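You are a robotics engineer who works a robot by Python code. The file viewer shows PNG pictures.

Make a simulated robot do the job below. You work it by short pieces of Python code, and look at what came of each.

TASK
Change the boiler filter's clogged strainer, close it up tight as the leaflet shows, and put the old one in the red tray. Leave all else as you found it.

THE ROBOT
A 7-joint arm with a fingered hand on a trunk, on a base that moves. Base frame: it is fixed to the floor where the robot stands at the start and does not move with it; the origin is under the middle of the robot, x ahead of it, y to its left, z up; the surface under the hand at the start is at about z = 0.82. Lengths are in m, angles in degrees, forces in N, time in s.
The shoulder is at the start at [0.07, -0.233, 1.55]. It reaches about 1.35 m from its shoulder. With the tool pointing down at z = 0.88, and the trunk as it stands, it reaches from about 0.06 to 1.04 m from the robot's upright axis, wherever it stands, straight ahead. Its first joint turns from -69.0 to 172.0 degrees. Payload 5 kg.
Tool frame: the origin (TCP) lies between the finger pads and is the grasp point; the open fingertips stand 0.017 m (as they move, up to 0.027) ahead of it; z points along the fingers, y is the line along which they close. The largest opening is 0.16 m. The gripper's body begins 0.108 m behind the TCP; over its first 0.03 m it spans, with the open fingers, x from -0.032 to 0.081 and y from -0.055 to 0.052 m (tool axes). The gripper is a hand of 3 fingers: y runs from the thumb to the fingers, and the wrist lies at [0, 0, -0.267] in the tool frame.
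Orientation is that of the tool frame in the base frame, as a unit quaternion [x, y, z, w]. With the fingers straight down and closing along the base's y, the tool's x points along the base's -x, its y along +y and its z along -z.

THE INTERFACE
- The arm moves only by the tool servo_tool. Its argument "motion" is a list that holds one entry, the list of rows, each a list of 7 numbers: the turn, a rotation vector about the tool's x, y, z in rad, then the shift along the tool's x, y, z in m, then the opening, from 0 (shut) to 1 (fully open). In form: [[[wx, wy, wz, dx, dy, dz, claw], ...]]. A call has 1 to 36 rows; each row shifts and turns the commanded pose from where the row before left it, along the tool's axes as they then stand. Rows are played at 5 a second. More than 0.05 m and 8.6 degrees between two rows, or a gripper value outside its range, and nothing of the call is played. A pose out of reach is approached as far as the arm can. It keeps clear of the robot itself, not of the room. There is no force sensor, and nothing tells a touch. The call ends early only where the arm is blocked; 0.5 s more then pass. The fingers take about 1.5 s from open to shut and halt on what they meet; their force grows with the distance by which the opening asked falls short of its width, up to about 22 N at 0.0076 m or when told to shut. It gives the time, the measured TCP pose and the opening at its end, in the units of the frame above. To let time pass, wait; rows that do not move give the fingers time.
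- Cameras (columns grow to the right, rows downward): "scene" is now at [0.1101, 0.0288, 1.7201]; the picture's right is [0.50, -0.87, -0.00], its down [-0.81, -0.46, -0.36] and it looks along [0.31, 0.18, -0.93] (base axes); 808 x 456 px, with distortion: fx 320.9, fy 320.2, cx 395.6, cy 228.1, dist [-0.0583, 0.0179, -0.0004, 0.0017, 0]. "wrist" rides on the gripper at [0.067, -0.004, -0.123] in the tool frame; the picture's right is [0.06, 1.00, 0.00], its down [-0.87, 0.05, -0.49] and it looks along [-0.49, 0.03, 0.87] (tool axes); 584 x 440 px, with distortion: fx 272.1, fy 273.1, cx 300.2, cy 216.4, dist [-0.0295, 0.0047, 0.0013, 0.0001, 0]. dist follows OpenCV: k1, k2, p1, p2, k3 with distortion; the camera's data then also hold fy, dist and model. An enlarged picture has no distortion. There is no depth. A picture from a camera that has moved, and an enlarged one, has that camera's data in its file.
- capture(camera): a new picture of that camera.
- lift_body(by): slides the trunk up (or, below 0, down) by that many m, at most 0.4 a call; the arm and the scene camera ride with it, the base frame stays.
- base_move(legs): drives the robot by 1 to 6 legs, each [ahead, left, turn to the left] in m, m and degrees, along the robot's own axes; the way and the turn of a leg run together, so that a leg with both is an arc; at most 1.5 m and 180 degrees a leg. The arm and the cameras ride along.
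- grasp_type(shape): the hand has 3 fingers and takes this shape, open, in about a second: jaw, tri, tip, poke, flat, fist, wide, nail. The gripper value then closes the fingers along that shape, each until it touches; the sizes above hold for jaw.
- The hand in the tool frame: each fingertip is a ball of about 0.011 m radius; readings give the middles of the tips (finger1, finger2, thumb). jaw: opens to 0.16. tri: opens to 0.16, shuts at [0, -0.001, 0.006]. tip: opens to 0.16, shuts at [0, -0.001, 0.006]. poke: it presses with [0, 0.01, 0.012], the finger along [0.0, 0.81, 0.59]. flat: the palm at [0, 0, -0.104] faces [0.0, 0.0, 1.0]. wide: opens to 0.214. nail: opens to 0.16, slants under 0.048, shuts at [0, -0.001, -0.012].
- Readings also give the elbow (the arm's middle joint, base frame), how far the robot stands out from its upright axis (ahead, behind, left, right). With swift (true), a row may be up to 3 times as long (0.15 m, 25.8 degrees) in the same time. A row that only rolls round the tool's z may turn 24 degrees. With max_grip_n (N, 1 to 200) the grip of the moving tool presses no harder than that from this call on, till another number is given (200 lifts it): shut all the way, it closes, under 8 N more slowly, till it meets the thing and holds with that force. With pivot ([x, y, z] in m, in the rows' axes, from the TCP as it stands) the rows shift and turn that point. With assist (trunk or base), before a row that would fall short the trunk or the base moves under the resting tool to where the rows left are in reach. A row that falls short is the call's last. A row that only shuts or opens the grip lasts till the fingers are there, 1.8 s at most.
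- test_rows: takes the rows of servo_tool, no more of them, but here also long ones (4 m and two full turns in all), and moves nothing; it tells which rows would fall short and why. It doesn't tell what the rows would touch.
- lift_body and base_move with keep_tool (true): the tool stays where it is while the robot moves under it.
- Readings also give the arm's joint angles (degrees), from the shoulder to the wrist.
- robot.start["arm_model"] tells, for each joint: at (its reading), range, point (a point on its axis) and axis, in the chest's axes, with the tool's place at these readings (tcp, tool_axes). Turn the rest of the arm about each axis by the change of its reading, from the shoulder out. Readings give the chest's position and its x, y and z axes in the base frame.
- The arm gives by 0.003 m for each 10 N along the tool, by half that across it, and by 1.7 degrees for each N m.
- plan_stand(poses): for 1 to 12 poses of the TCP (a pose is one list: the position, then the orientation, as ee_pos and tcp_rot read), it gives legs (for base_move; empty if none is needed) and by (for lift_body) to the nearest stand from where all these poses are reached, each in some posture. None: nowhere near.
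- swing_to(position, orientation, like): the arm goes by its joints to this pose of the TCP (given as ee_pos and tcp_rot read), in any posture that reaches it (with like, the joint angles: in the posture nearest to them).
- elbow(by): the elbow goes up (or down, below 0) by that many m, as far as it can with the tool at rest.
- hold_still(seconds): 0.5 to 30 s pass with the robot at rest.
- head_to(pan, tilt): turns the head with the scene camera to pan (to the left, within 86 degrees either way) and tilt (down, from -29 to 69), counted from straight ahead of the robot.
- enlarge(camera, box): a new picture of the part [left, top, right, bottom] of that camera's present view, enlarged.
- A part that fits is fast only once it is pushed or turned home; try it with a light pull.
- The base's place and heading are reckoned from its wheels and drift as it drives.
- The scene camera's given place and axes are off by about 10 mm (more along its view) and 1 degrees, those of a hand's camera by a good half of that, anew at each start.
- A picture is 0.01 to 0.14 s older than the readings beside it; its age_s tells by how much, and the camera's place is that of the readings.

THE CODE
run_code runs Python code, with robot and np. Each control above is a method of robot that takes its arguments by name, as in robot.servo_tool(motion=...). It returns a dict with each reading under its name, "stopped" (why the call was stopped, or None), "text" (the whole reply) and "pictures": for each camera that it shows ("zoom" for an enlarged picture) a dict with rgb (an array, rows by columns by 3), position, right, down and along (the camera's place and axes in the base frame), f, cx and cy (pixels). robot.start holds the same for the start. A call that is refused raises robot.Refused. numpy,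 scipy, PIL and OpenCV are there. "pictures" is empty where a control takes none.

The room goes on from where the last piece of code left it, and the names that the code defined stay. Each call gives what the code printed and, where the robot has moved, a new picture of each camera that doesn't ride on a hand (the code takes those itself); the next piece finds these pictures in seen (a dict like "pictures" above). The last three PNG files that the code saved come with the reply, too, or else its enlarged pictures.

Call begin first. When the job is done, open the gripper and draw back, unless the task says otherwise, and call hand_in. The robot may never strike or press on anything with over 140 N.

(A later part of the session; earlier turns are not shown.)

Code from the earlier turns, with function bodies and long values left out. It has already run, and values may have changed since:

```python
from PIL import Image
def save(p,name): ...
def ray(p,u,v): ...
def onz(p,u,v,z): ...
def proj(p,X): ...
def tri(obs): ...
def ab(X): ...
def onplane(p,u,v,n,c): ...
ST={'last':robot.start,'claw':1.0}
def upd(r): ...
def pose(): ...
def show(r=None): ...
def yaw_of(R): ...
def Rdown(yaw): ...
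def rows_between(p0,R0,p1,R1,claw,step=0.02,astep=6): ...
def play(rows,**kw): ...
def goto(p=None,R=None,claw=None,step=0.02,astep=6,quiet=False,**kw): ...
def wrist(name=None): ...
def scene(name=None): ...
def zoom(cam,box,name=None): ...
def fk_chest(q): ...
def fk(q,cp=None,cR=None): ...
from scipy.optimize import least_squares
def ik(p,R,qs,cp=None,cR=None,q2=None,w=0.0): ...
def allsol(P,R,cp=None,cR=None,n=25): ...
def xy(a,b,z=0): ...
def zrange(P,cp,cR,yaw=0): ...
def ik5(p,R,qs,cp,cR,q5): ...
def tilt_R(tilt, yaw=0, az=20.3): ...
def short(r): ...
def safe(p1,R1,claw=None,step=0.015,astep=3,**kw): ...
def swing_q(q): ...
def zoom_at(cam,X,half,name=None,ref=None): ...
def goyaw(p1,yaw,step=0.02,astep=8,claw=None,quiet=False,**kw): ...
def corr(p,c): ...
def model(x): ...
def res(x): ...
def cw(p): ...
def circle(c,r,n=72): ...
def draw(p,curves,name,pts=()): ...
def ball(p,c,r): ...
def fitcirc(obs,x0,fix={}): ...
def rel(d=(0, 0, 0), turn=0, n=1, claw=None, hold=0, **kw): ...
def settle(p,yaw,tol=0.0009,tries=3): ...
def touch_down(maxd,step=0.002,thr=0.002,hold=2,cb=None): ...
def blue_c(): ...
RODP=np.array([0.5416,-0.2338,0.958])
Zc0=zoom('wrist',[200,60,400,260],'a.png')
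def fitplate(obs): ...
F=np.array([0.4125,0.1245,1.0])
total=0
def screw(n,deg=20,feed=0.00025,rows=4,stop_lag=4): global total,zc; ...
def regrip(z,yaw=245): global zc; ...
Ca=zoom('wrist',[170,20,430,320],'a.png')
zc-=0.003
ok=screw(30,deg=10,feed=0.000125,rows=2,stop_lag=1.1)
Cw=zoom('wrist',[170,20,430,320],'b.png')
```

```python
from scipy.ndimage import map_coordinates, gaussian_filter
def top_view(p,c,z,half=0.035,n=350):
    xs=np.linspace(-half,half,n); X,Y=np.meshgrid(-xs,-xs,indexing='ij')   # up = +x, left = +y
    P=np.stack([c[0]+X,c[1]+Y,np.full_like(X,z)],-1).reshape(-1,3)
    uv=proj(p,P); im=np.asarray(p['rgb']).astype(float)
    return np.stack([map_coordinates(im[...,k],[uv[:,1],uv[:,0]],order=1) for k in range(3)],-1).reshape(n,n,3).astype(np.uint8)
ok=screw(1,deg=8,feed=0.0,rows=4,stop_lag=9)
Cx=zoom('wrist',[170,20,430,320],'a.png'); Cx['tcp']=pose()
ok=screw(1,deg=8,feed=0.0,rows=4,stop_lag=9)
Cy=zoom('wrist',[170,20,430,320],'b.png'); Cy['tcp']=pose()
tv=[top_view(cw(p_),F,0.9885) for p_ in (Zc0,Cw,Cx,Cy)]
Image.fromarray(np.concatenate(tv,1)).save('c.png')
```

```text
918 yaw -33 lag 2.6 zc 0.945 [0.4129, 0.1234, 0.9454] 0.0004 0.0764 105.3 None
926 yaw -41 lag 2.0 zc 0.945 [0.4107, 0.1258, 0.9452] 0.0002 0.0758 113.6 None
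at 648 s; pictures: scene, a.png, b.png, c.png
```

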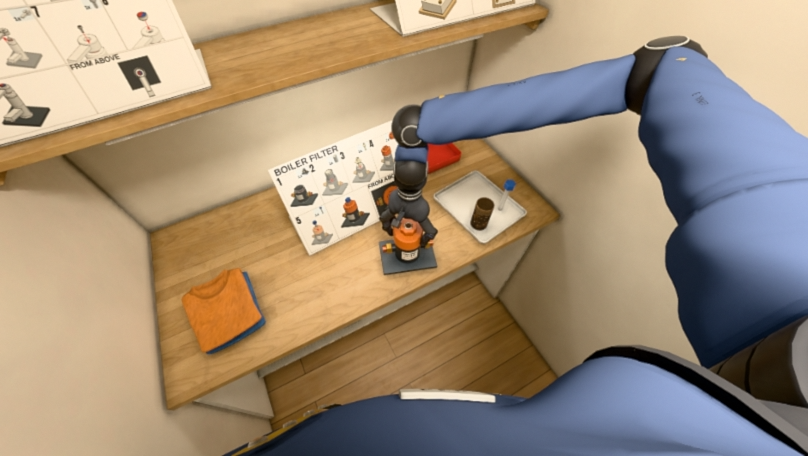

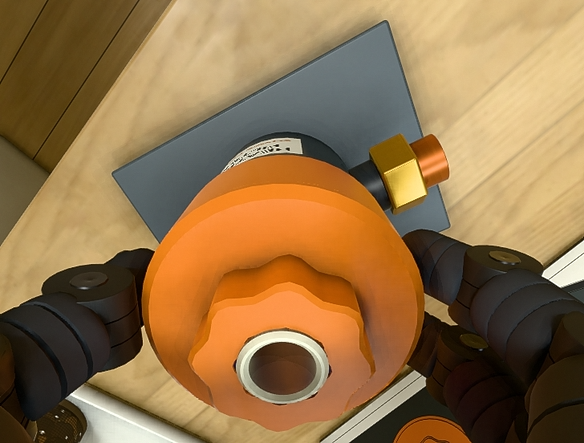

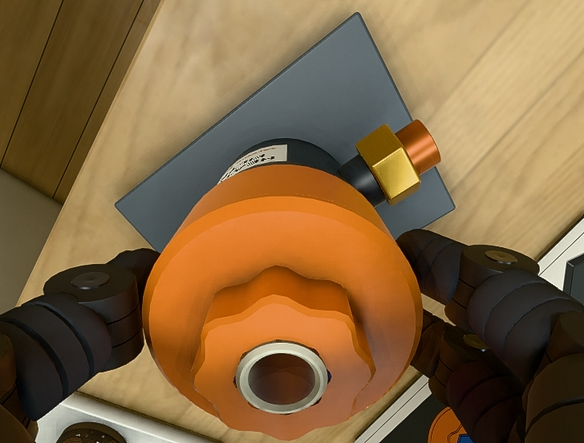

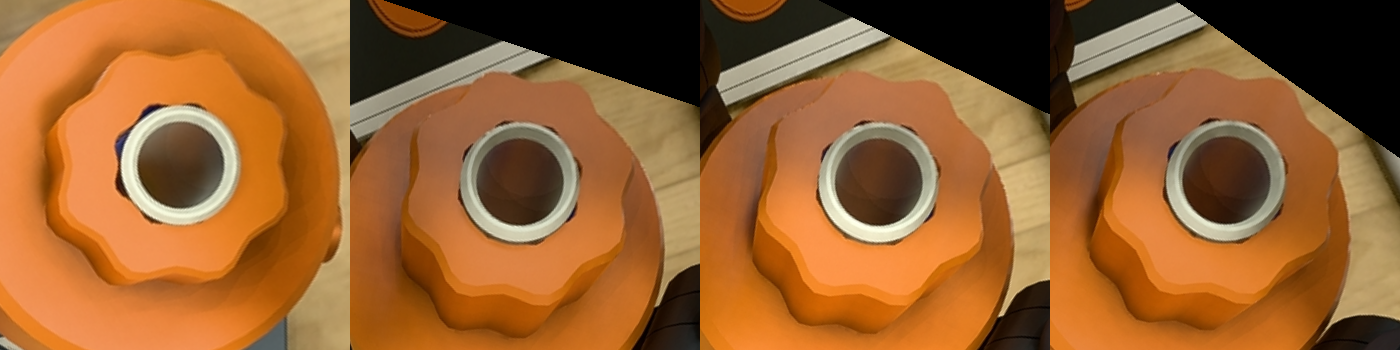

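```python
rel(turn=2,n=1,hold=1)
rel(claw=0.68,hold=1)
rel((0,0,0.05),n=5); 
goyaw([F[0],F[1],1.08],0,claw=0.8); settle([F[0],F[1],1.08],0,tol=0.0015)
K1=zoom_at('wrist',[0.414,0.1244,0.952],130,'a.png')
goyaw([F[0],F[1],1.07],-59.7); rel(hold=2)
K2=zoom('wrist',[200,60,400,260],'b.png')
tv=[top_view(cw(p_),F,0.9885) for p_ in (Zc0,K2,K1)]
Image.fromarray(np.concatenate(tv,1)).save('c.png')
```

```text
t 653.3 pos [0.4101, 0.1241, 1.0796] ab [ 0.4277 -0.0259  1.0796] z [ 0.006  0.    -1.   ] yaw 0.3 gap 0.1252 
   q [95.6, 33.6, -112.4, 117.3, -70.9, -5.2, 81.8] elbow [0.3296, -0.2647, 1.5856] stopped None
t 657.0 pos [0.4127, 0.1236, 1.0802] ab [ 0.4299 -0.0273  1.0802] z [ 0.002  0.002 -1.   ] yaw 0.0 gap 0.1252 
   q [95.6, 33.7, -112.1, 117.1, -71.0, -4.7, 81.7] elbow [0.331, -0.2679, 1.5846] stopped None
t 659.2 pos [0.411, 0.1252, 1.07] ab [ 0.4289 -0.0252  1.07  ] z [-0.0089  0.0005 -1.    ] yaw -59.5 gap 0.1252 
   q [94.7, 33.5, -112.1, 116.4, -70.8, -4.8, 140.6] elbow [0.3271, -0.2648, 1.5761] stopped None
at 660 s; pictures: scene, a.png, b.png, c.png
```

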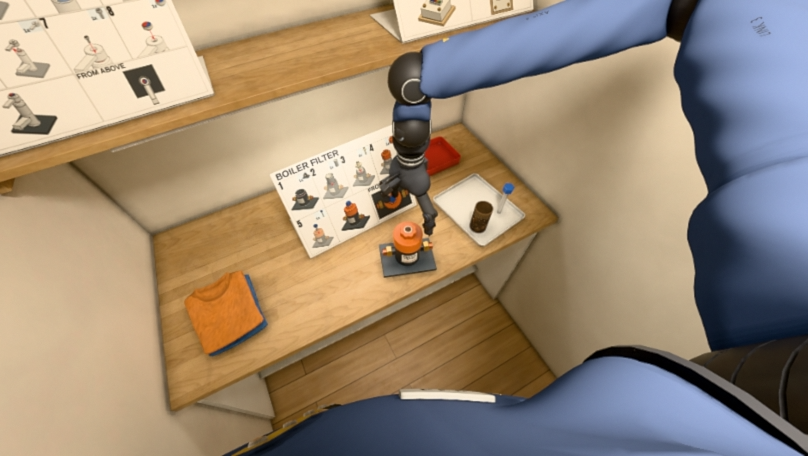

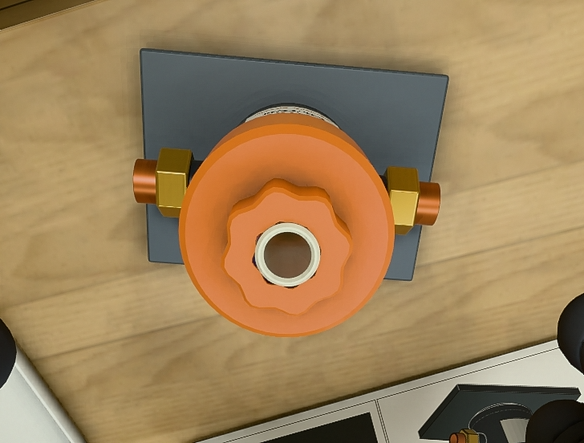

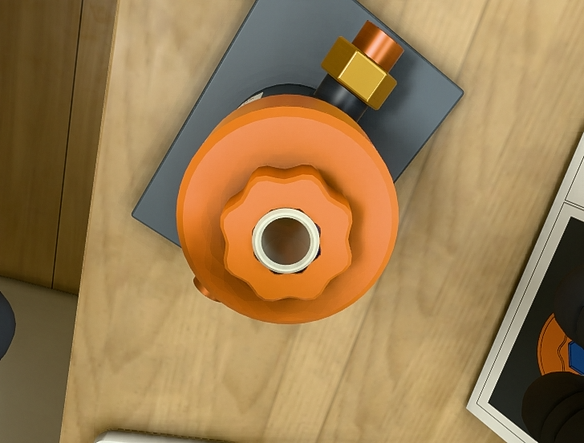

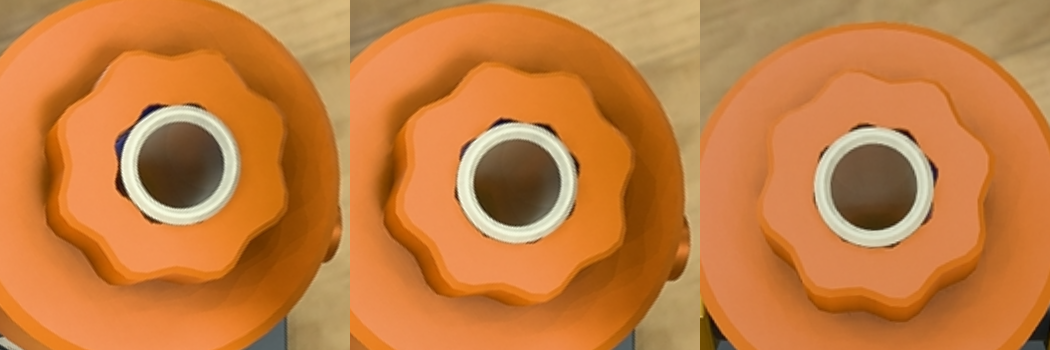

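```python
def knob_phase(p,name=None):
    # fit an 8-lobed outline to the edge of the knob's flat top
    n=420;half=0.035
    im=top_view(cw(p),F,0.9885,half,n).astype(float); g=gaussian_filter(im.sum(2),1.2)
    gy,gx=np.gradient(g); sc=(n-1)/(2*half)
    t=np.linspace(0,2*np.pi,360,endpoint=False)
    best=[]
    def score(v):
        cx,cy,r0,a,ph=v
        r=(r0+a*np.cos(8*(t-ph)))*sc
        u=n/2+cx*sc+r*np.sin(t); w=n/2+cy*sc+r*np.cos(t)
        return -np.sqrt(np.abs(map_coordinates(gx,[w,u],order=1)*np.sin(t)+map_coordinates(gy,[w,u],order=1)*np.cos(t))).mean()
    from scipy.optimize import differential_evolution
    o=differential_evolution(score,[(-.004,.004),(-.004,.004),(.0205,.0235),(.0008,.0016),(0,np.pi/4)],seed=1,tol=1e-4,popsize=25)
    return np.round([*(o.x[:4]*1000),np.degrees(o.x[4])],1)
for nm,p_ in dict(orig=Zc0,Cw=Cw,Cx=Cx,Cy=Cy,K1=K1,K2=K2).items(): print(nm,knob_phase(p_))
goyaw([F[0],F[1],1.02],20,claw=0.68,quiet=True)
goyaw([F[0],F[1],0.950],20,step=0.008,quiet=True); settle([F[0],F[1],0.950],20,tol=0.001)
r=rel(claw=0.0,hold=2); zc=r['ee_pos'][2]
Ka=zoom('wrist',[170,100,430,340]); print('gripped',knob_phase(Ka))
for i in range(4):
    screw(1,deg=4,feed=0.0,rows=2,stop_lag=9); Kb=zoom('wrist',[170,100,430,340]); print(knob_phase(Kb))
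rel(claw=0.68,hold=2); show()
Kb=zoom('wrist',[170,100,430,340],'a.png'); print('released',knob_phase(Kb))
```

```text
orig [-0.6 -2.1 23.2  1.3 23.7]
Cw [-1.   1.5 21.8  1.3 14.7]
Cx [ 2.3 -2.8 23.5  0.8 43.2]
Cy [-0.7  2.  23.   1.3 14.5]
K1 [ 0.1  2.  21.9  1.3 14.5]
K2 [-2.   1.3 23.3  1.4 14.6]
t 668.0 pos [0.4129, 0.1241, 0.9506] ab [ 0.4303 -0.0269  0.9506] z [ 0.0056  0.003  -1.    ] yaw 19.8 gap 0.1074 
   q [91.2, 29.8, -122.6, 111.0, -59.3, -10.6, 58.4] elbow [0.345, -0.2352, 1.5343] stopped None
gripped [ 0.3  0.9 21.8  1.3 14.4]
930 yaw 16 lag 1.9 zc 0.9501 [0.4125, 0.1245, 0.9501] 0.0 0.0761 60.1 None
[ 0.5  1.3 22.   1.3 14.4]
934 yaw 12 lag 2.5 zc 0.9501 [0.4132, 0.1237, 0.9504] 0.0003 0.0761 63.5 None
[ 0.4  0.9 22.   1.3 14.1]
938 yaw 8 lag 2.8 zc 0.9501 [0.4129, 0.1232, 0.9505] 0.0004 0.0762 66.9 None
[ 1.2  3.9 21.8  1.2 12.5]
942 yaw 4 lag 2.8 zc 0.9501 [0.4145, 0.1227, 0.9512] 0.0011 0.076 70.7 None
[ 0.7  4.  22.1  0.8  2.8]
t 675.1 pos [0.4127, 0.1232, 0.9496] ab [ 0.4298 -0.0276  0.9496] z [ 0.0019  0.0021 -1.    ] yaw 4.2 gap 0.105 
   q [89.7, 30.5, -120.3, 110.6, -61.1, -10.9, 73.2] elbow [0.3453, -0.2407, 1.5192] stopped None
released [ 2.2  4.  22.1  1.2 11.1]
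at 675 s; pictures: scene, a.png
```

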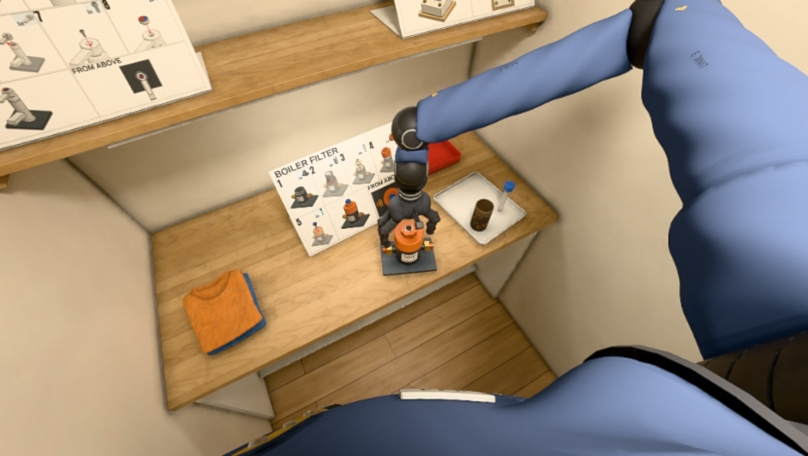

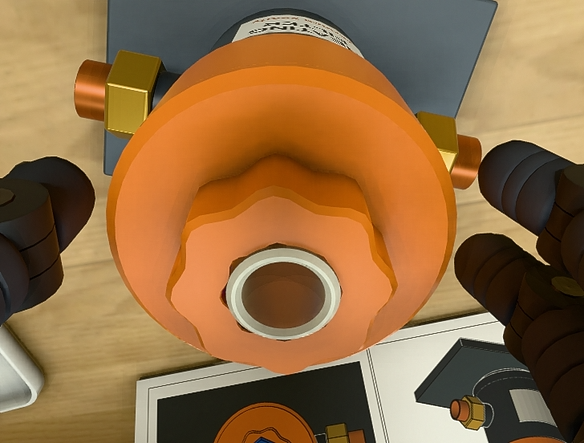

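```python
rel((0,0,0.05),n=5)
goyaw([F[0],F[1],1.06],0,claw=0.8); rel(hold=2)
K3=zoom_at('wrist',[F[0],F[1],0.93],130,'a.png')
goyaw([F[0],F[1],1.06],180); rel(hold=2)
K4=zoom_at('wrist',[F[0],F[1],0.93],130,'b.png')
print(knob_phase(K3),knob_phase(K4))
```

```text
t 678.2 pos [0.4118, 0.1255, 1.0596] ab [ 0.4298 -0.0252  1.0596] z [ 0.002  0.002 -1.   ] yaw -0.1 gap 0.1263 
   q [97.3, 32.5, -116.2, 116.9, -67.3, -4.7, 82.2] elbow [0.3324, -0.2556, 1.59] stopped None
t 684.0 pos [0.4142, 0.1257, 1.0598] ab [ 0.4321 -0.0258  1.0598] z [-0.002  0.002 -1.   ] yaw 179.9 gap 0.1263 
   q [102.7, 29.5, -124.3, 116.9, -60.4, -2.3, -96.4] elbow [0.3396, -0.2297, 1.6374] stopped None
[ 0.5  3.2 22.   1.3 11.6] [ 1.1  1.5 22.   1.3 11.5]
at 685 s; pictures: scene, a.png, b.png
```

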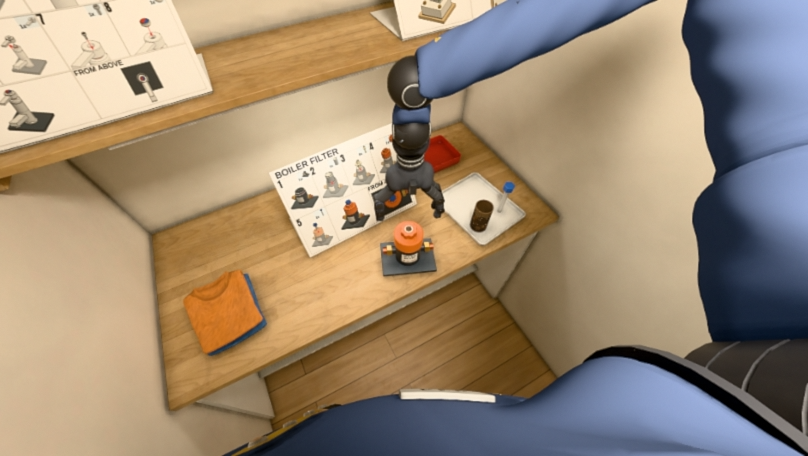

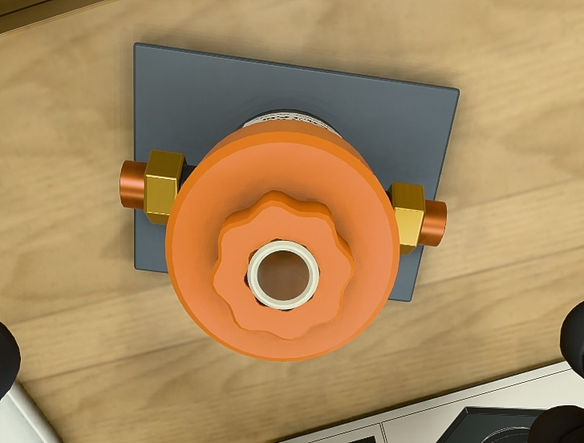

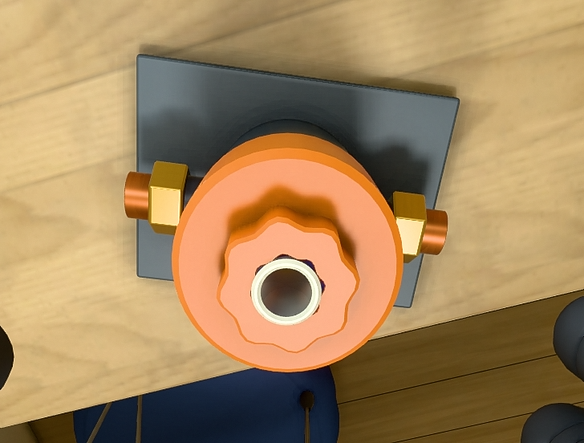

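```python
PL=fitplate([(K3,dict(P0=(134,42),P1=(460,88),P2=(411,301),P3=(134,269))),(K4,dict(P2=(137,54),P3=(460,98),P0=(411,307),P1=(137,277)))])
H=fitcirc([(cw(K3),[(257,275),(309,275),(283,250),(283,301)]),(cw(K4),[(260,292),(312,292),(286,267),(286,316)])],[.411,.124,.989,.0088])
goyaw([F[0],F[1],1.08],110,claw=0.36,quiet=True)
goyaw([RODP[0],RODP[1],1.06],80,step=0.015); rel(hold=1)
goyaw([RODP[0],RODP[1],0.995],80,step=0.01); rel(hold=2); show()
Zr=zoom('wrist',[200,80,400,260],'a.png'); Zr['tcp']=pose()
zoom_at('scene',[RODP[0],RODP[1],0.92],70,'b.png');
```

```text
plate [0.4101 0.1236] -2.8696356390777886 0.8301468559262746 [-0.8  0.6 -0.5  1.2 -0.8  0.7  0.3  0.  -0.3  1.4 -1.2  0.5 -0.6  0.5
  0.4 -0.1]
circle [0.4097 0.1241 0.9873 0.0089] res [-1.6  0.8  0.1  0.2 -1.1  1.4  0.   0.1]
t 692.8 pos [0.5431, -0.2331, 1.0593] ab [ 0.4285 -0.407   1.0593] z [-0.0015 -0.0013 -1.    ] yaw 79.8 gap 0.0575 
   q [101.8, 53.9, -123.7, 93.5, -65.7, 5.1, -41.0] elbow [0.1961, -0.4177, 1.5964] stopped None
t 695.3 pos [0.5376, -0.2322, 0.9944] ab [ 0.4237 -0.4043  0.9944] z [-0.0028  0.0003 -1.    ] yaw 79.8 gap 0.0575 
   q [98.5, 52.5, -126.0, 91.8, -60.8, 3.9, -41.0] elbow [0.2088, -0.4086, 1.5719] stopped None
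t 695.9 pos [0.5376, -0.2323, 0.9945] ab [ 0.4236 -0.4044  0.9945] z [-0.0015 -0.0013 -1.    ] yaw 79.8 gap 0.0575 
   q [98.5, 52.5, -126.0, 91.8, -60.8, 3.9, -41.1] elbow [0.2088, -0.4086, 1.5719] stopped None
at 696 s; pictures: scene, a.png, b.png
```

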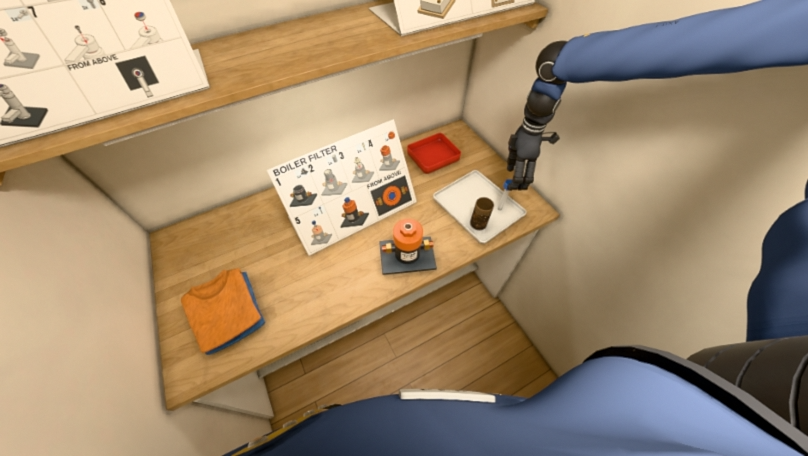

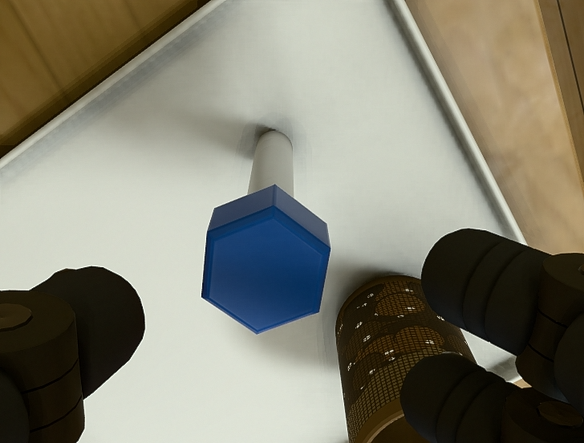

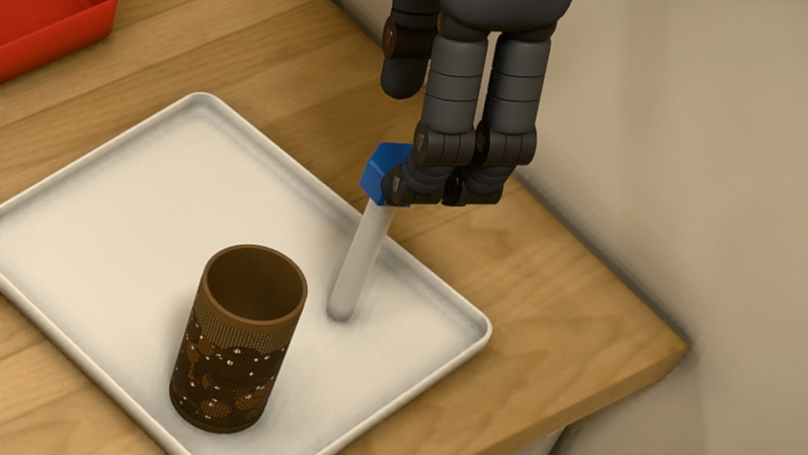

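```python
def fithex(p,pts,x0):
    pts=np.array(pts,float)
    def f(v):
        an=v[3]-np.arange(6)*np.pi/3
        P=np.stack([v[0]+0.018*np.cos(an),v[1]+0.018*np.sin(an),np.full(6,v[2])],1)
        return (proj(p,P)-pts).ravel()
    o=least_squares(f,x0,x_scale=0.01); print('hex',o.x[:3],np.degrees(o.x[3]),np.round(o.fun,1)); return o.x
hx=fithex(cw(Zr),[(274,206),(331,248),(320,312),(256,334),(201,297),(207,232)],[.54,-.234,.958,np.radians(260)])
ry=np.degrees(hx[3])-180; print(ry)
tgt=np.array([hx[0],hx[1],0.957])+Rdown(ry).apply([0,-0.001,0])
goyaw(tgt+[0,0,0.025],ry,step=0.006,claw=0.33); settle(tgt+[0,0,0.025],ry,tol=0.0012)
goyaw(tgt,ry,step=0.005); settle(tgt,ry,tol=0.0012)
Zr=zoom('wrist',[200,80,400,260],'a.png'); Zr['tcp']=pose()
```

```text
hex [ 0.5422 -0.2349  0.9613] 256.0458091527889 [-0.  -0.5 -0.1  0.5 -0.7 -0.   0.7  0.4  0.3 -0.  -0.1 -0.2]
76.04580915278888
t 697.1 pos [0.5443, -0.2359, 0.9839] ab [ 0.4287 -0.4101  0.9839] z [-0.0012  0.0016 -1.    ] yaw 76.3 gap 0.0544 
   q [97.0, 52.2, -125.3, 90.3, -60.1, 3.8, -38.4] elbow [0.2124, -0.407, 1.559] stopped None
t 700.7 pos [0.5425, -0.2353, 0.9816] ab [ 0.4272 -0.4089  0.9816] z [-0.0035 -0.0053 -1.    ] yaw 76.2 gap 0.0544 
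   q [96.9, 52.1, -125.4, 90.3, -60.2, 3.6, -38.4] elbow [0.2118, -0.4048, 1.5555] stopped None
t 702.2 pos [0.5444, -0.2361, 0.9557] ab [ 0.4287 -0.4103  0.9557] z [ 0.0032  0.0025 -1.    ] yaw 75.8 gap 0.0544 
   q [94.5, 51.8, -125.1, 89.0, -58.1, 2.9, -38.5] elbow [0.2128, -0.4075, 1.5418] stopped None
t 706.1 pos [0.542, -0.2349, 0.9577] ab [ 0.4268 -0.4083  0.9577] z [-0.0012  0.0016 -1.    ] yaw 76.2 gap 0.0544 
   q [94.6, 51.7, -125.1, 89.0, -58.5, 3.2, -39.0] elbow [0.2147, -0.4055, 1.5405] stopped None
at 706 s; pictures: scene, a.png
```

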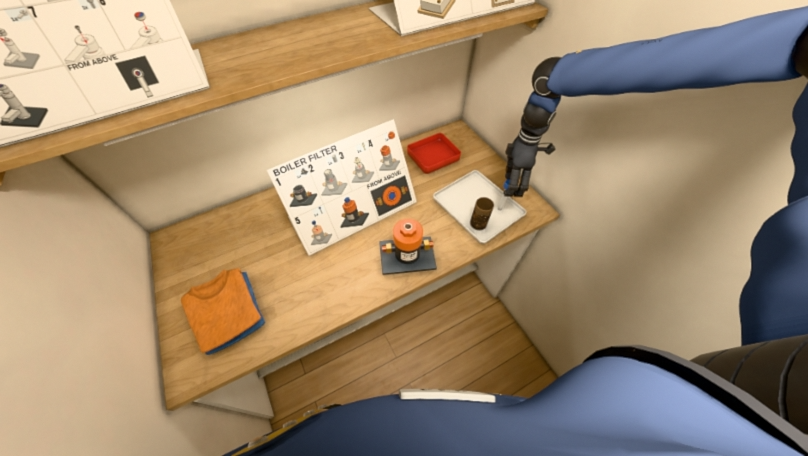

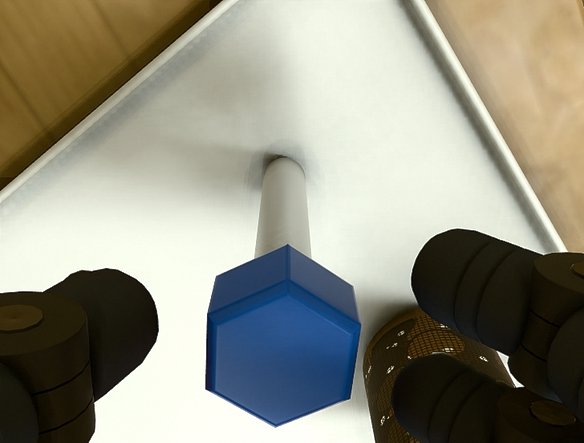

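```python
for c in [0.25,0.2,0.17]:
    r=rel(claw=c,hold=0)
r=rel(claw=0.0,hold=2); show(r); print(r['fingertips'])
zoom('wrist',[200,80,400,260],'a.png')
r=rel((0,0,0.02),n=4,hold=1); show(r)
p,_=pose()
goyaw([p[0],p[1],1.15],ry,step=0.015,quiet=True)
goyaw([H[0],H[1],1.155],0,step=0.015,astep=5); rel(hold=1)
goyaw([H[0],H[1],1.135],0,step=0.005); settle([H[0],H[1],1.135],0,tol=0.0012)
Rw=zoom('wrist',[230,100,370,260],'b.png'); Rw['tcp']=pose(); Rs=zoom('scene',[360,180,460,240],'c.png')
```

```text
t 709.8 pos [0.542, -0.2349, 0.9576] ab [ 0.4268 -0.4083  0.9576] z [-0.0012  0.0016 -1.    ] yaw 76.2 gap 0.0256 
   q [94.6, 51.7, -125.1, 88.9, -58.6, 3.2, -39.0] elbow [0.2147, -0.4055, 1.5405] stopped None
[[0.0145, 0.0196, 0.005], [-0.0147, 0.0236, 0.0061], [-0.0004, -0.0233, 0.0036]]
t 711.8 pos [0.5422, -0.2353, 0.977] ab [ 0.4269 -0.4088  0.977 ] z [-0.0012  0.0016 -1.    ] yaw 76.2 gap 0.0247 
   q [94.9, 52.2, -124.1, 89.5, -59.8, 3.1, -39.1] elbow [0.2132, -0.4107, 1.5568] stopped None
t 720.9 pos [0.4098, 0.1272, 1.1527] ab [ 0.4285 -0.0229  1.1527] z [-0.002  0.002 -1.   ] yaw -0.0 gap 0.0249 
   q [104.6, 33.4, -113.9, 120.4, -70.5, 2.5, 85.0] elbow [0.3192, -0.2611, 1.6576] stopped None
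t 722.6 pos [0.4097, 0.1248, 1.1356] ab [ 0.4276 -0.0251  1.1356] z [-0.002  0.004 -1.   ] yaw -0.0 gap 0.0249 
   q [103.5, 33.4, -115.0, 119.9, -69.4, 1.1, 84.3] elbow [0.3199, -0.2637, 1.6486] stopped None
t 723.2 pos [0.4097, 0.1247, 1.1358] ab [ 0.4275 -0.0252  1.1358] z [-0.002  0.002 -1.   ] yaw -0.0 gap 0.0249 
   q [103.5, 33.4, -115.0, 119.9, -69.4, 1.1, 84.3] elbow [0.3199, -0.2637, 1.6486] stopped None
at 723 s; pictures: scene, a.png, b.png, c.png
```

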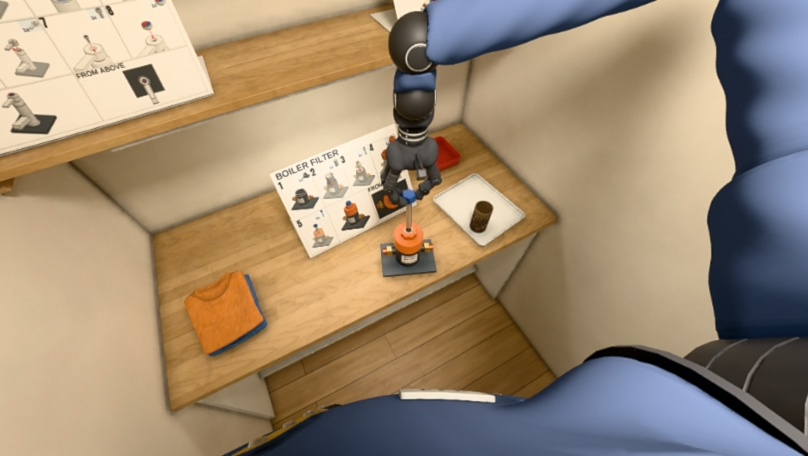

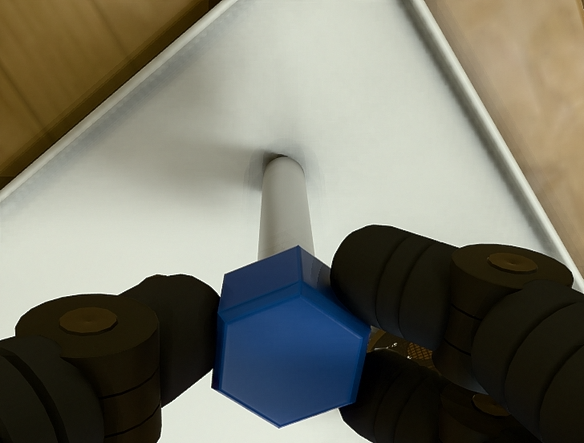

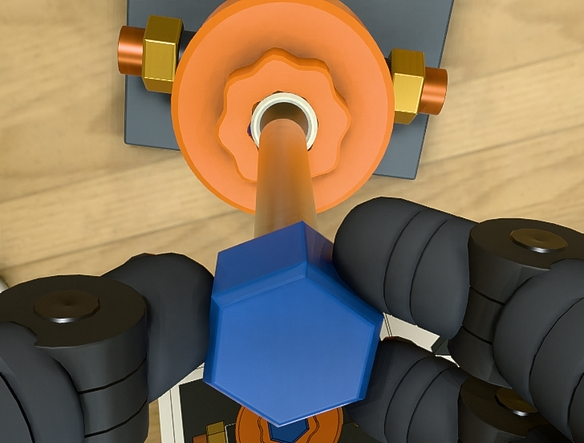

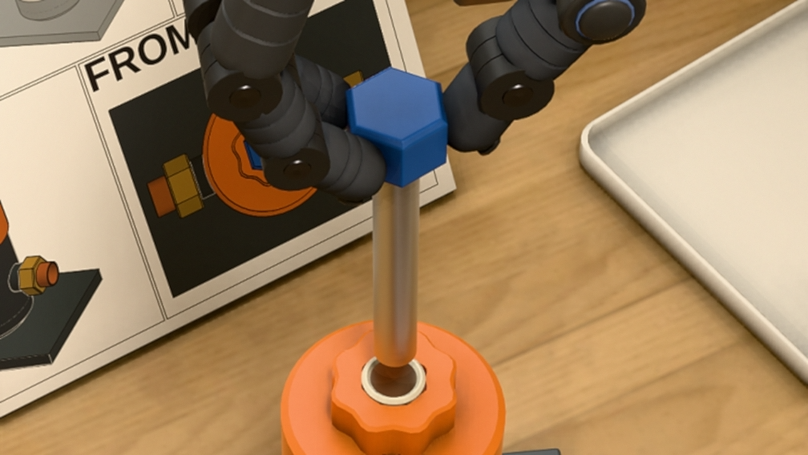

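```python
g=cw(Rw); tz=Rw['tcp'][0][2]-0.1325
tip=fitcirc([(g,[(283,119),(266,126),(300,127),(259,145),(307,147)])],[.41,.124,tz,.0078],fix=dict(z=tz))
hole=fitcirc([(g,[(284,103),(260,126),(308,127),(267,110),(301,110)])],[.41,.124,.989,.0088],fix=dict(z=0.989))
off=np.array([hole[0]-tip[0],hole[1]-tip[1],0]); print(off)
rel(off+[0,0,-0.009],n=3,hold=2); show()
Rw=zoom('wrist',[245,115,345,190],'a.png'); Rw['tcp']=pose(); Rs=zoom('scene',[375,205,445,245],'b.png')
```

```text
circle [0.411  0.1237 1.0033 0.0083] res [ 0.3  0.1 -0.4 -0.1  0.2]
circle [0.4091 0.1239 0.989  0.0086] res [-0.   0.  -0.  -0.   0.1]
[-0.002   0.0002  0.    ]
t 724.3 pos [0.4076, 0.124, 1.127] ab [ 0.4253 -0.0251  1.127 ] z [-0.002  0.002 -1.   ] yaw -0.0 gap 0.0249 
   q [102.8, 33.3, -115.2, 120.0, -69.1, 0.2, 84.4] elbow [0.3213, -0.2642, 1.6455] stopped None
at 724 s; pictures: scene, a.png, b.png
```

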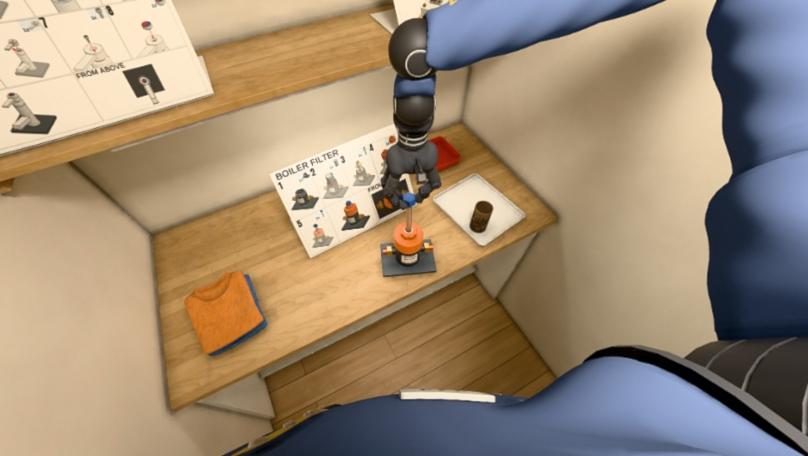

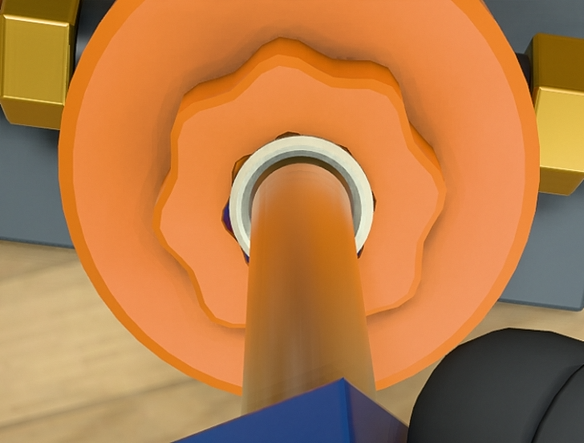

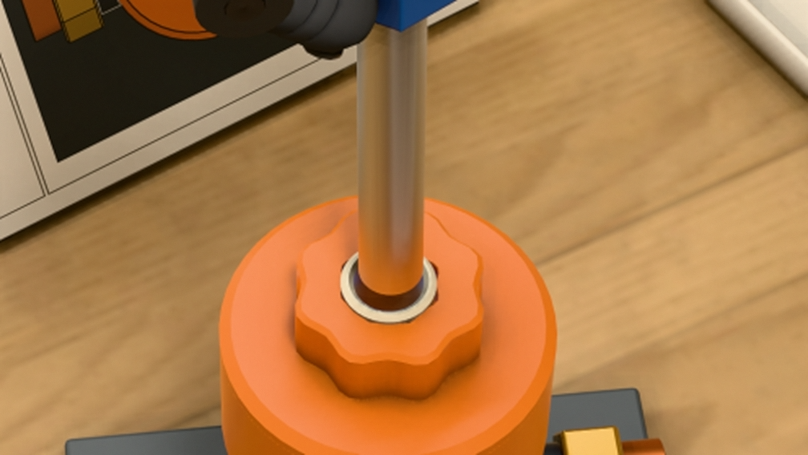

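```python
hit=touch_down(0.02,step=0.002,thr=0.0028,hold=1); print(hit)
Rw=zoom('wrist',[230,100,370,260],'a.png'); Rs=zoom('scene',[360,185,460,245],'b.png')
```

```text
1.125 [0.4069, 0.1222, 1.1249] -0.0001 0.0249 
1.123 [0.4068, 0.1239, 1.1231] 0.0001 0.0249 
1.121 [0.4083, 0.1239, 1.1217] 0.0007 0.0249 
1.119 [0.4077, 0.1227, 1.1182] -0.0008 0.0249 
1.117 [0.4078, 0.1235, 1.1175] 0.0005 0.0249 
1.115 [0.4072, 0.1229, 1.116] 0.001 0.0249 
1.113 [0.4079, 0.123, 1.1129] -0.0001 0.0249 
1.111 [0.4075, 0.1234, 1.1114] 0.0004 0.0249 
1.109 [0.4066, 0.1233, 1.1097] 0.0007 0.0249 
1.107 [0.4086, 0.1232, 1.1063] -0.0007 0.0249 
False
at 730 s; pictures: scene, a.png, b.png
```

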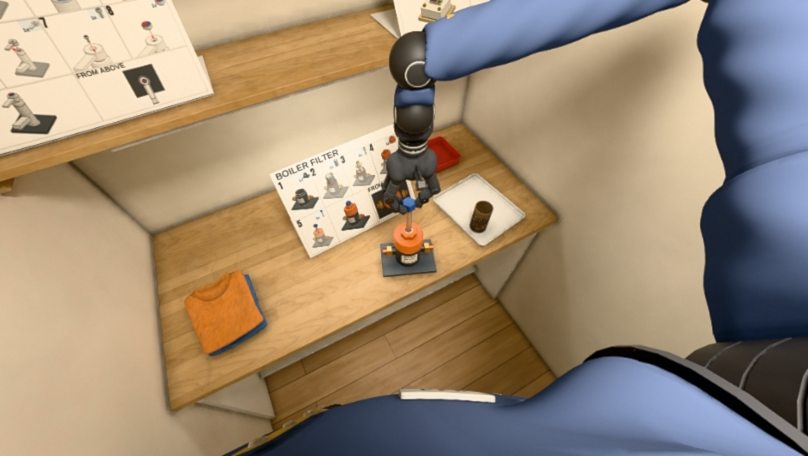

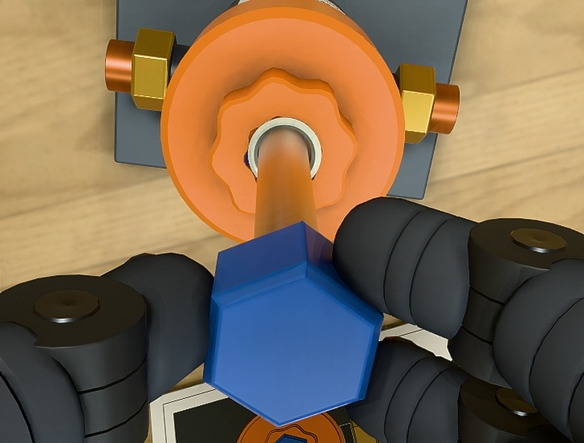

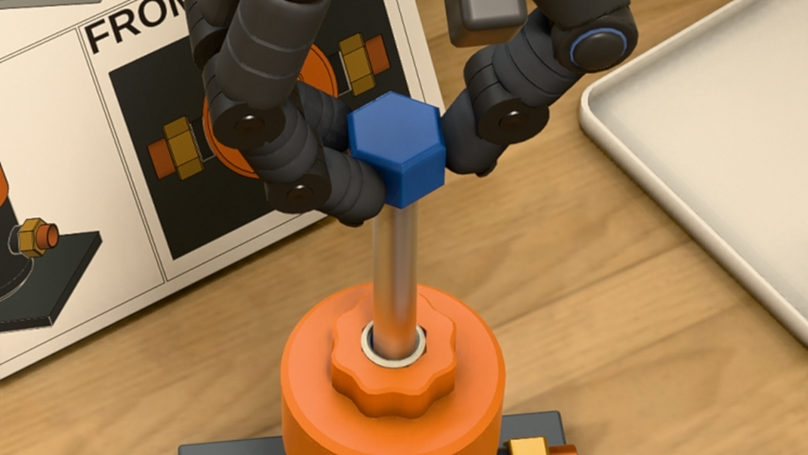

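```python
tp,tR=pose()
hx=fithex(cw(Rw),[(304,259),(383,314),(365,396),(280,427),(204,380),(212,299)],[.41,.124,tp[2],np.radians(172)])
dyaw=-2.9-(np.degrees(hx[3])-180); off=np.array([0.4095-hx[0],0.1240-hx[1],0]); print(dyaw,off)
off=np.clip(off,-0.003,0.003)
r=rel(off+[0,0,-0.02],turn=dyaw,n=6,hold=1); show(r)
z0=r['ee_pos'][2]
for i in range(7):
    r=rel((0,0,-0.01),n=3,hold=0); z0-=0.01; print(round(z0,4),r['ee_pos'],r['finger_gap'])
    if r['ee_pos'][2]-z0>0.004 or r['stopped']: break
Rw=zoom('wrist',[200,100,400,260],'a.png'); Rs=zoom('scene',[355,195,465,257],'b.png')
```

```text
hex [0.4091 0.1247 1.1092] 177.47402769100694 [-0.3  1.4 -0.5  0.8  1.   0.3  0.5 -0.8  0.5  0.5 -1.1 -2.3]
-0.3740276910069382 [ 0.0004 -0.0007  0.    ]
t 731.8 pos [0.4082, 0.1227, 1.0875] ab [ 0.4254 -0.0265  1.0875] z [-0.002  0.004 -1.   ] yaw -0.6 gap 0.0249 
   q [100.0, 32.7, -116.9, 118.4, -67.1, -2.6, 83.6] elbow [0.3282, -0.2588, 1.6166] stopped None
1.0775 [0.4087, 0.1222, 1.0781] 0.0249
1.0675 [0.4084, 0.1232, 1.0671] 0.0249
1.0575 [0.4084, 0.1228, 1.0573] 0.0249
1.0475 [0.4082, 0.122, 1.0463] 0.0249
1.0375 [0.4075, 0.1219, 1.0385] 0.0249
1.0275 [0.4079, 0.1224, 1.0281] 0.0249
1.0175 [0.4085, 0.1222, 1.0174] 0.0249
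at 738 s; pictures: scene, a.png, b.png
```

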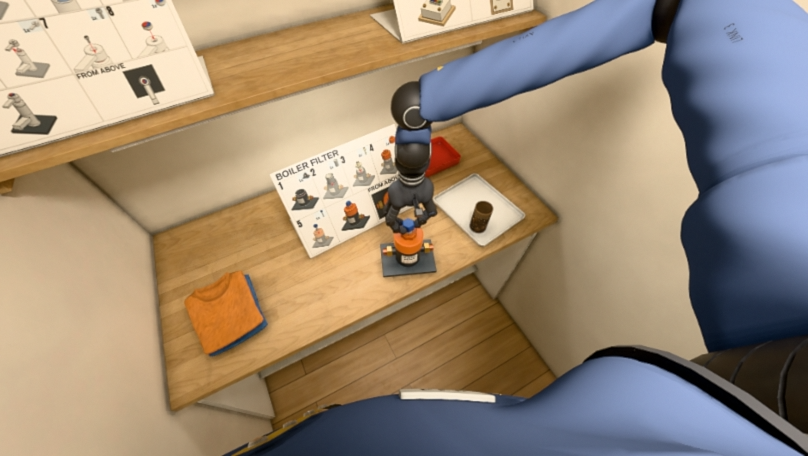

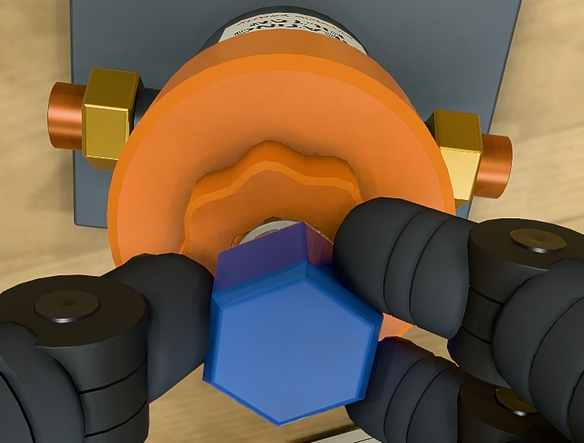

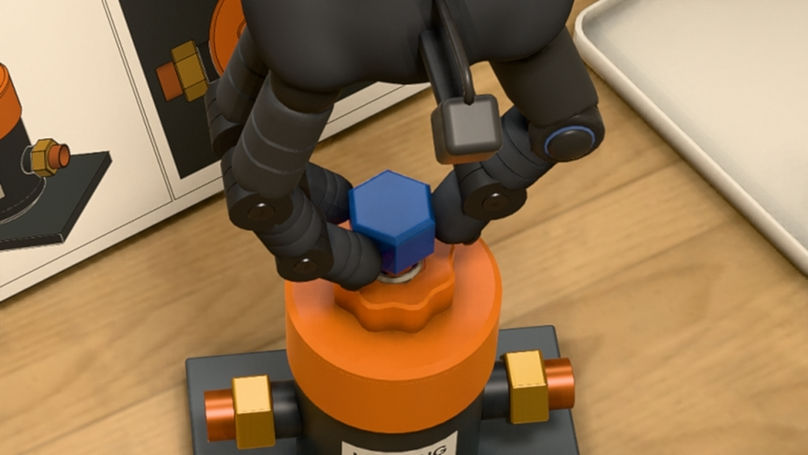

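```python
rel((0.0005,0.0006,0),hold=1)
hit=touch_down(0.02,step=0.002,thr=0.0042,hold=2); print(hit)
Rw=zoom('wrist',[200,110,400,260],'a.png'); Rs=zoom('scene',[355,195,465,257],'b.png')
```

```text
1.015 [0.4094, 0.1238, 1.0162] 0.0012 0.0249 
1.013 [0.4091, 0.1226, 1.0137] 0.0007 0.0249 
1.011 [0.4085, 0.1223, 1.0118] 0.0008 0.0249 
1.009 [0.4082, 0.124, 1.0094] 0.0004 0.0249 
1.007 [0.4095, 0.1223, 1.0082] 0.0012 0.0249 
1.005 [0.4077, 0.1238, 1.0066] 0.0016 0.0249 
1.003 [0.408, 0.124, 1.0062] 0.0032 0.025 
1.001 [0.4078, 0.1232, 1.0056] 0.0046 0.0252 
True
at 745 s; pictures: scene, a.png, b.png
```

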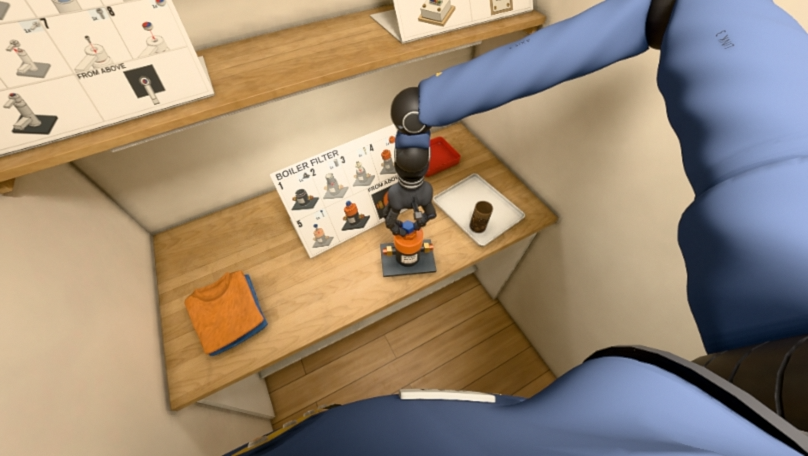

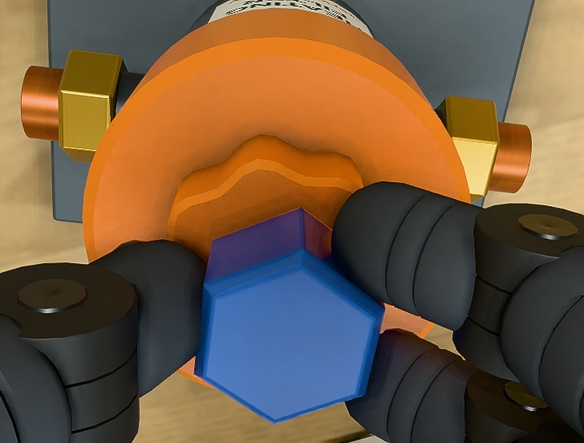

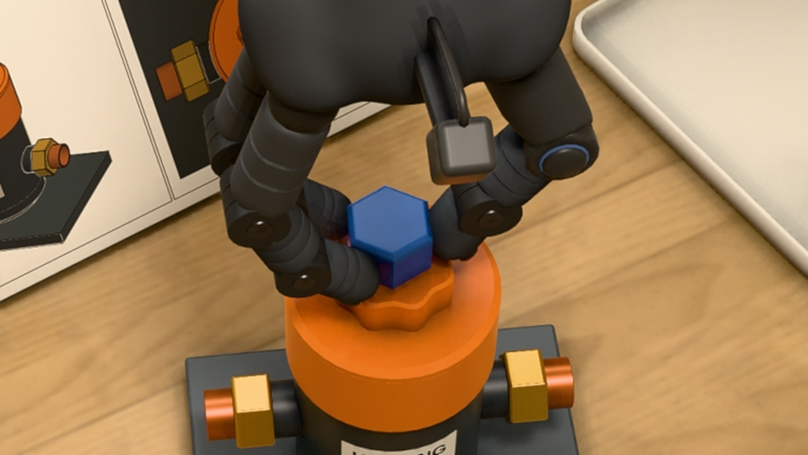

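```python
rel((0,0,0.0045),hold=1)
rel(claw=0.2,hold=1); rel(claw=0.36,hold=1)
rel((0,0,0.04),n=4,hold=1)
r=rel(claw=0.0,hold=2)
goyaw([0.4098,0.124+0.003,1.036],0,step=0.005); rel(hold=2); show()
hit=touch_down(0.016,step=0.002,thr=0.0045,hold=2); print(hit,ST['last']['fingertips'])
rel((0,0,0.03),n=3,hold=1)
rel(claw=0.8,hold=1)
goyaw([0.41,0.124,1.08],0); rel(hold=2)
Ef=zoom_at('wrist',[0.41,0.124,0.952],130,'a.png')
goyaw([0.41,0.015,1.09],0); rel(hold=2)
Eg=zoom_at('wrist',[0.41,0.124,0.912],130,'b.png')
zoom('scene',[345,210,475,283],'c.png');
```

```text
t 752.9 pos [0.4095, 0.1275, 1.0342] ab [ 0.4283 -0.0225  1.0342] z [ 0.006 -0.006 -1.   ] yaw -0.0 gap 0.0 
   q [95.8, 31.2, -118.4, 115.6, -65.3, -6.7, 81.9] elbow [0.3393, -0.2458, 1.5838] stopped None
t 754.1 pos [0.4094, 0.1277, 1.0342] ab [ 0.4283 -0.0223  1.0342] z [ 0.006 -0.006 -1.   ] yaw -0.0 gap 0.0 
   q [95.8, 31.2, -118.4, 115.6, -65.3, -6.7, 81.9] elbow [0.3393, -0.2458, 1.5838] stopped None
1.0322 [0.4094, 0.1276, 1.0335] 0.0013 0.0 
1.0302 [0.4108, 0.1268, 1.0316] 0.0014 0.0 
1.0282 [0.4094, 0.127, 1.0297] 0.0015 0.0 
1.0262 [0.4106, 0.1267, 1.0279] 0.0017 0.0 
1.0242 [0.4102, 0.127, 1.0277] 0.0035 0.0 
1.0222 [0.4106, 0.1268, 1.0276] 0.0054 0.0 
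True [[0.0147, 0.0044, 0.0048], [-0.015, 0.0058, 0.0037], [0.0006, -0.0035, 0.0029]]
t 762.9 pos [0.4102, 0.1232, 1.0814] ab [ 0.4275 -0.0268  1.0814] z [-0.004 -0.002 -1.   ] yaw 0.1 gap 0.1283 
   q [100.0, 32.3, -117.3, 117.8, -67.0, -2.4, 83.1] elbow [0.3307, -0.2552, 1.6143] stopped None
t 765.3 pos [0.4085, 0.0154, 1.0907] ab [ 0.3885 -0.1273  1.0907] z [-0.006  0.006 -1.   ] yaw -0.0 gap 0.1283 
   q [102.5, 43.7, -120.1, 119.7, -66.8, -2.4, 73.0] elbow [0.2626, -0.3477, 1.6194] stopped None
at 766 s; pictures: scene, a.png, b.png, c.png
```

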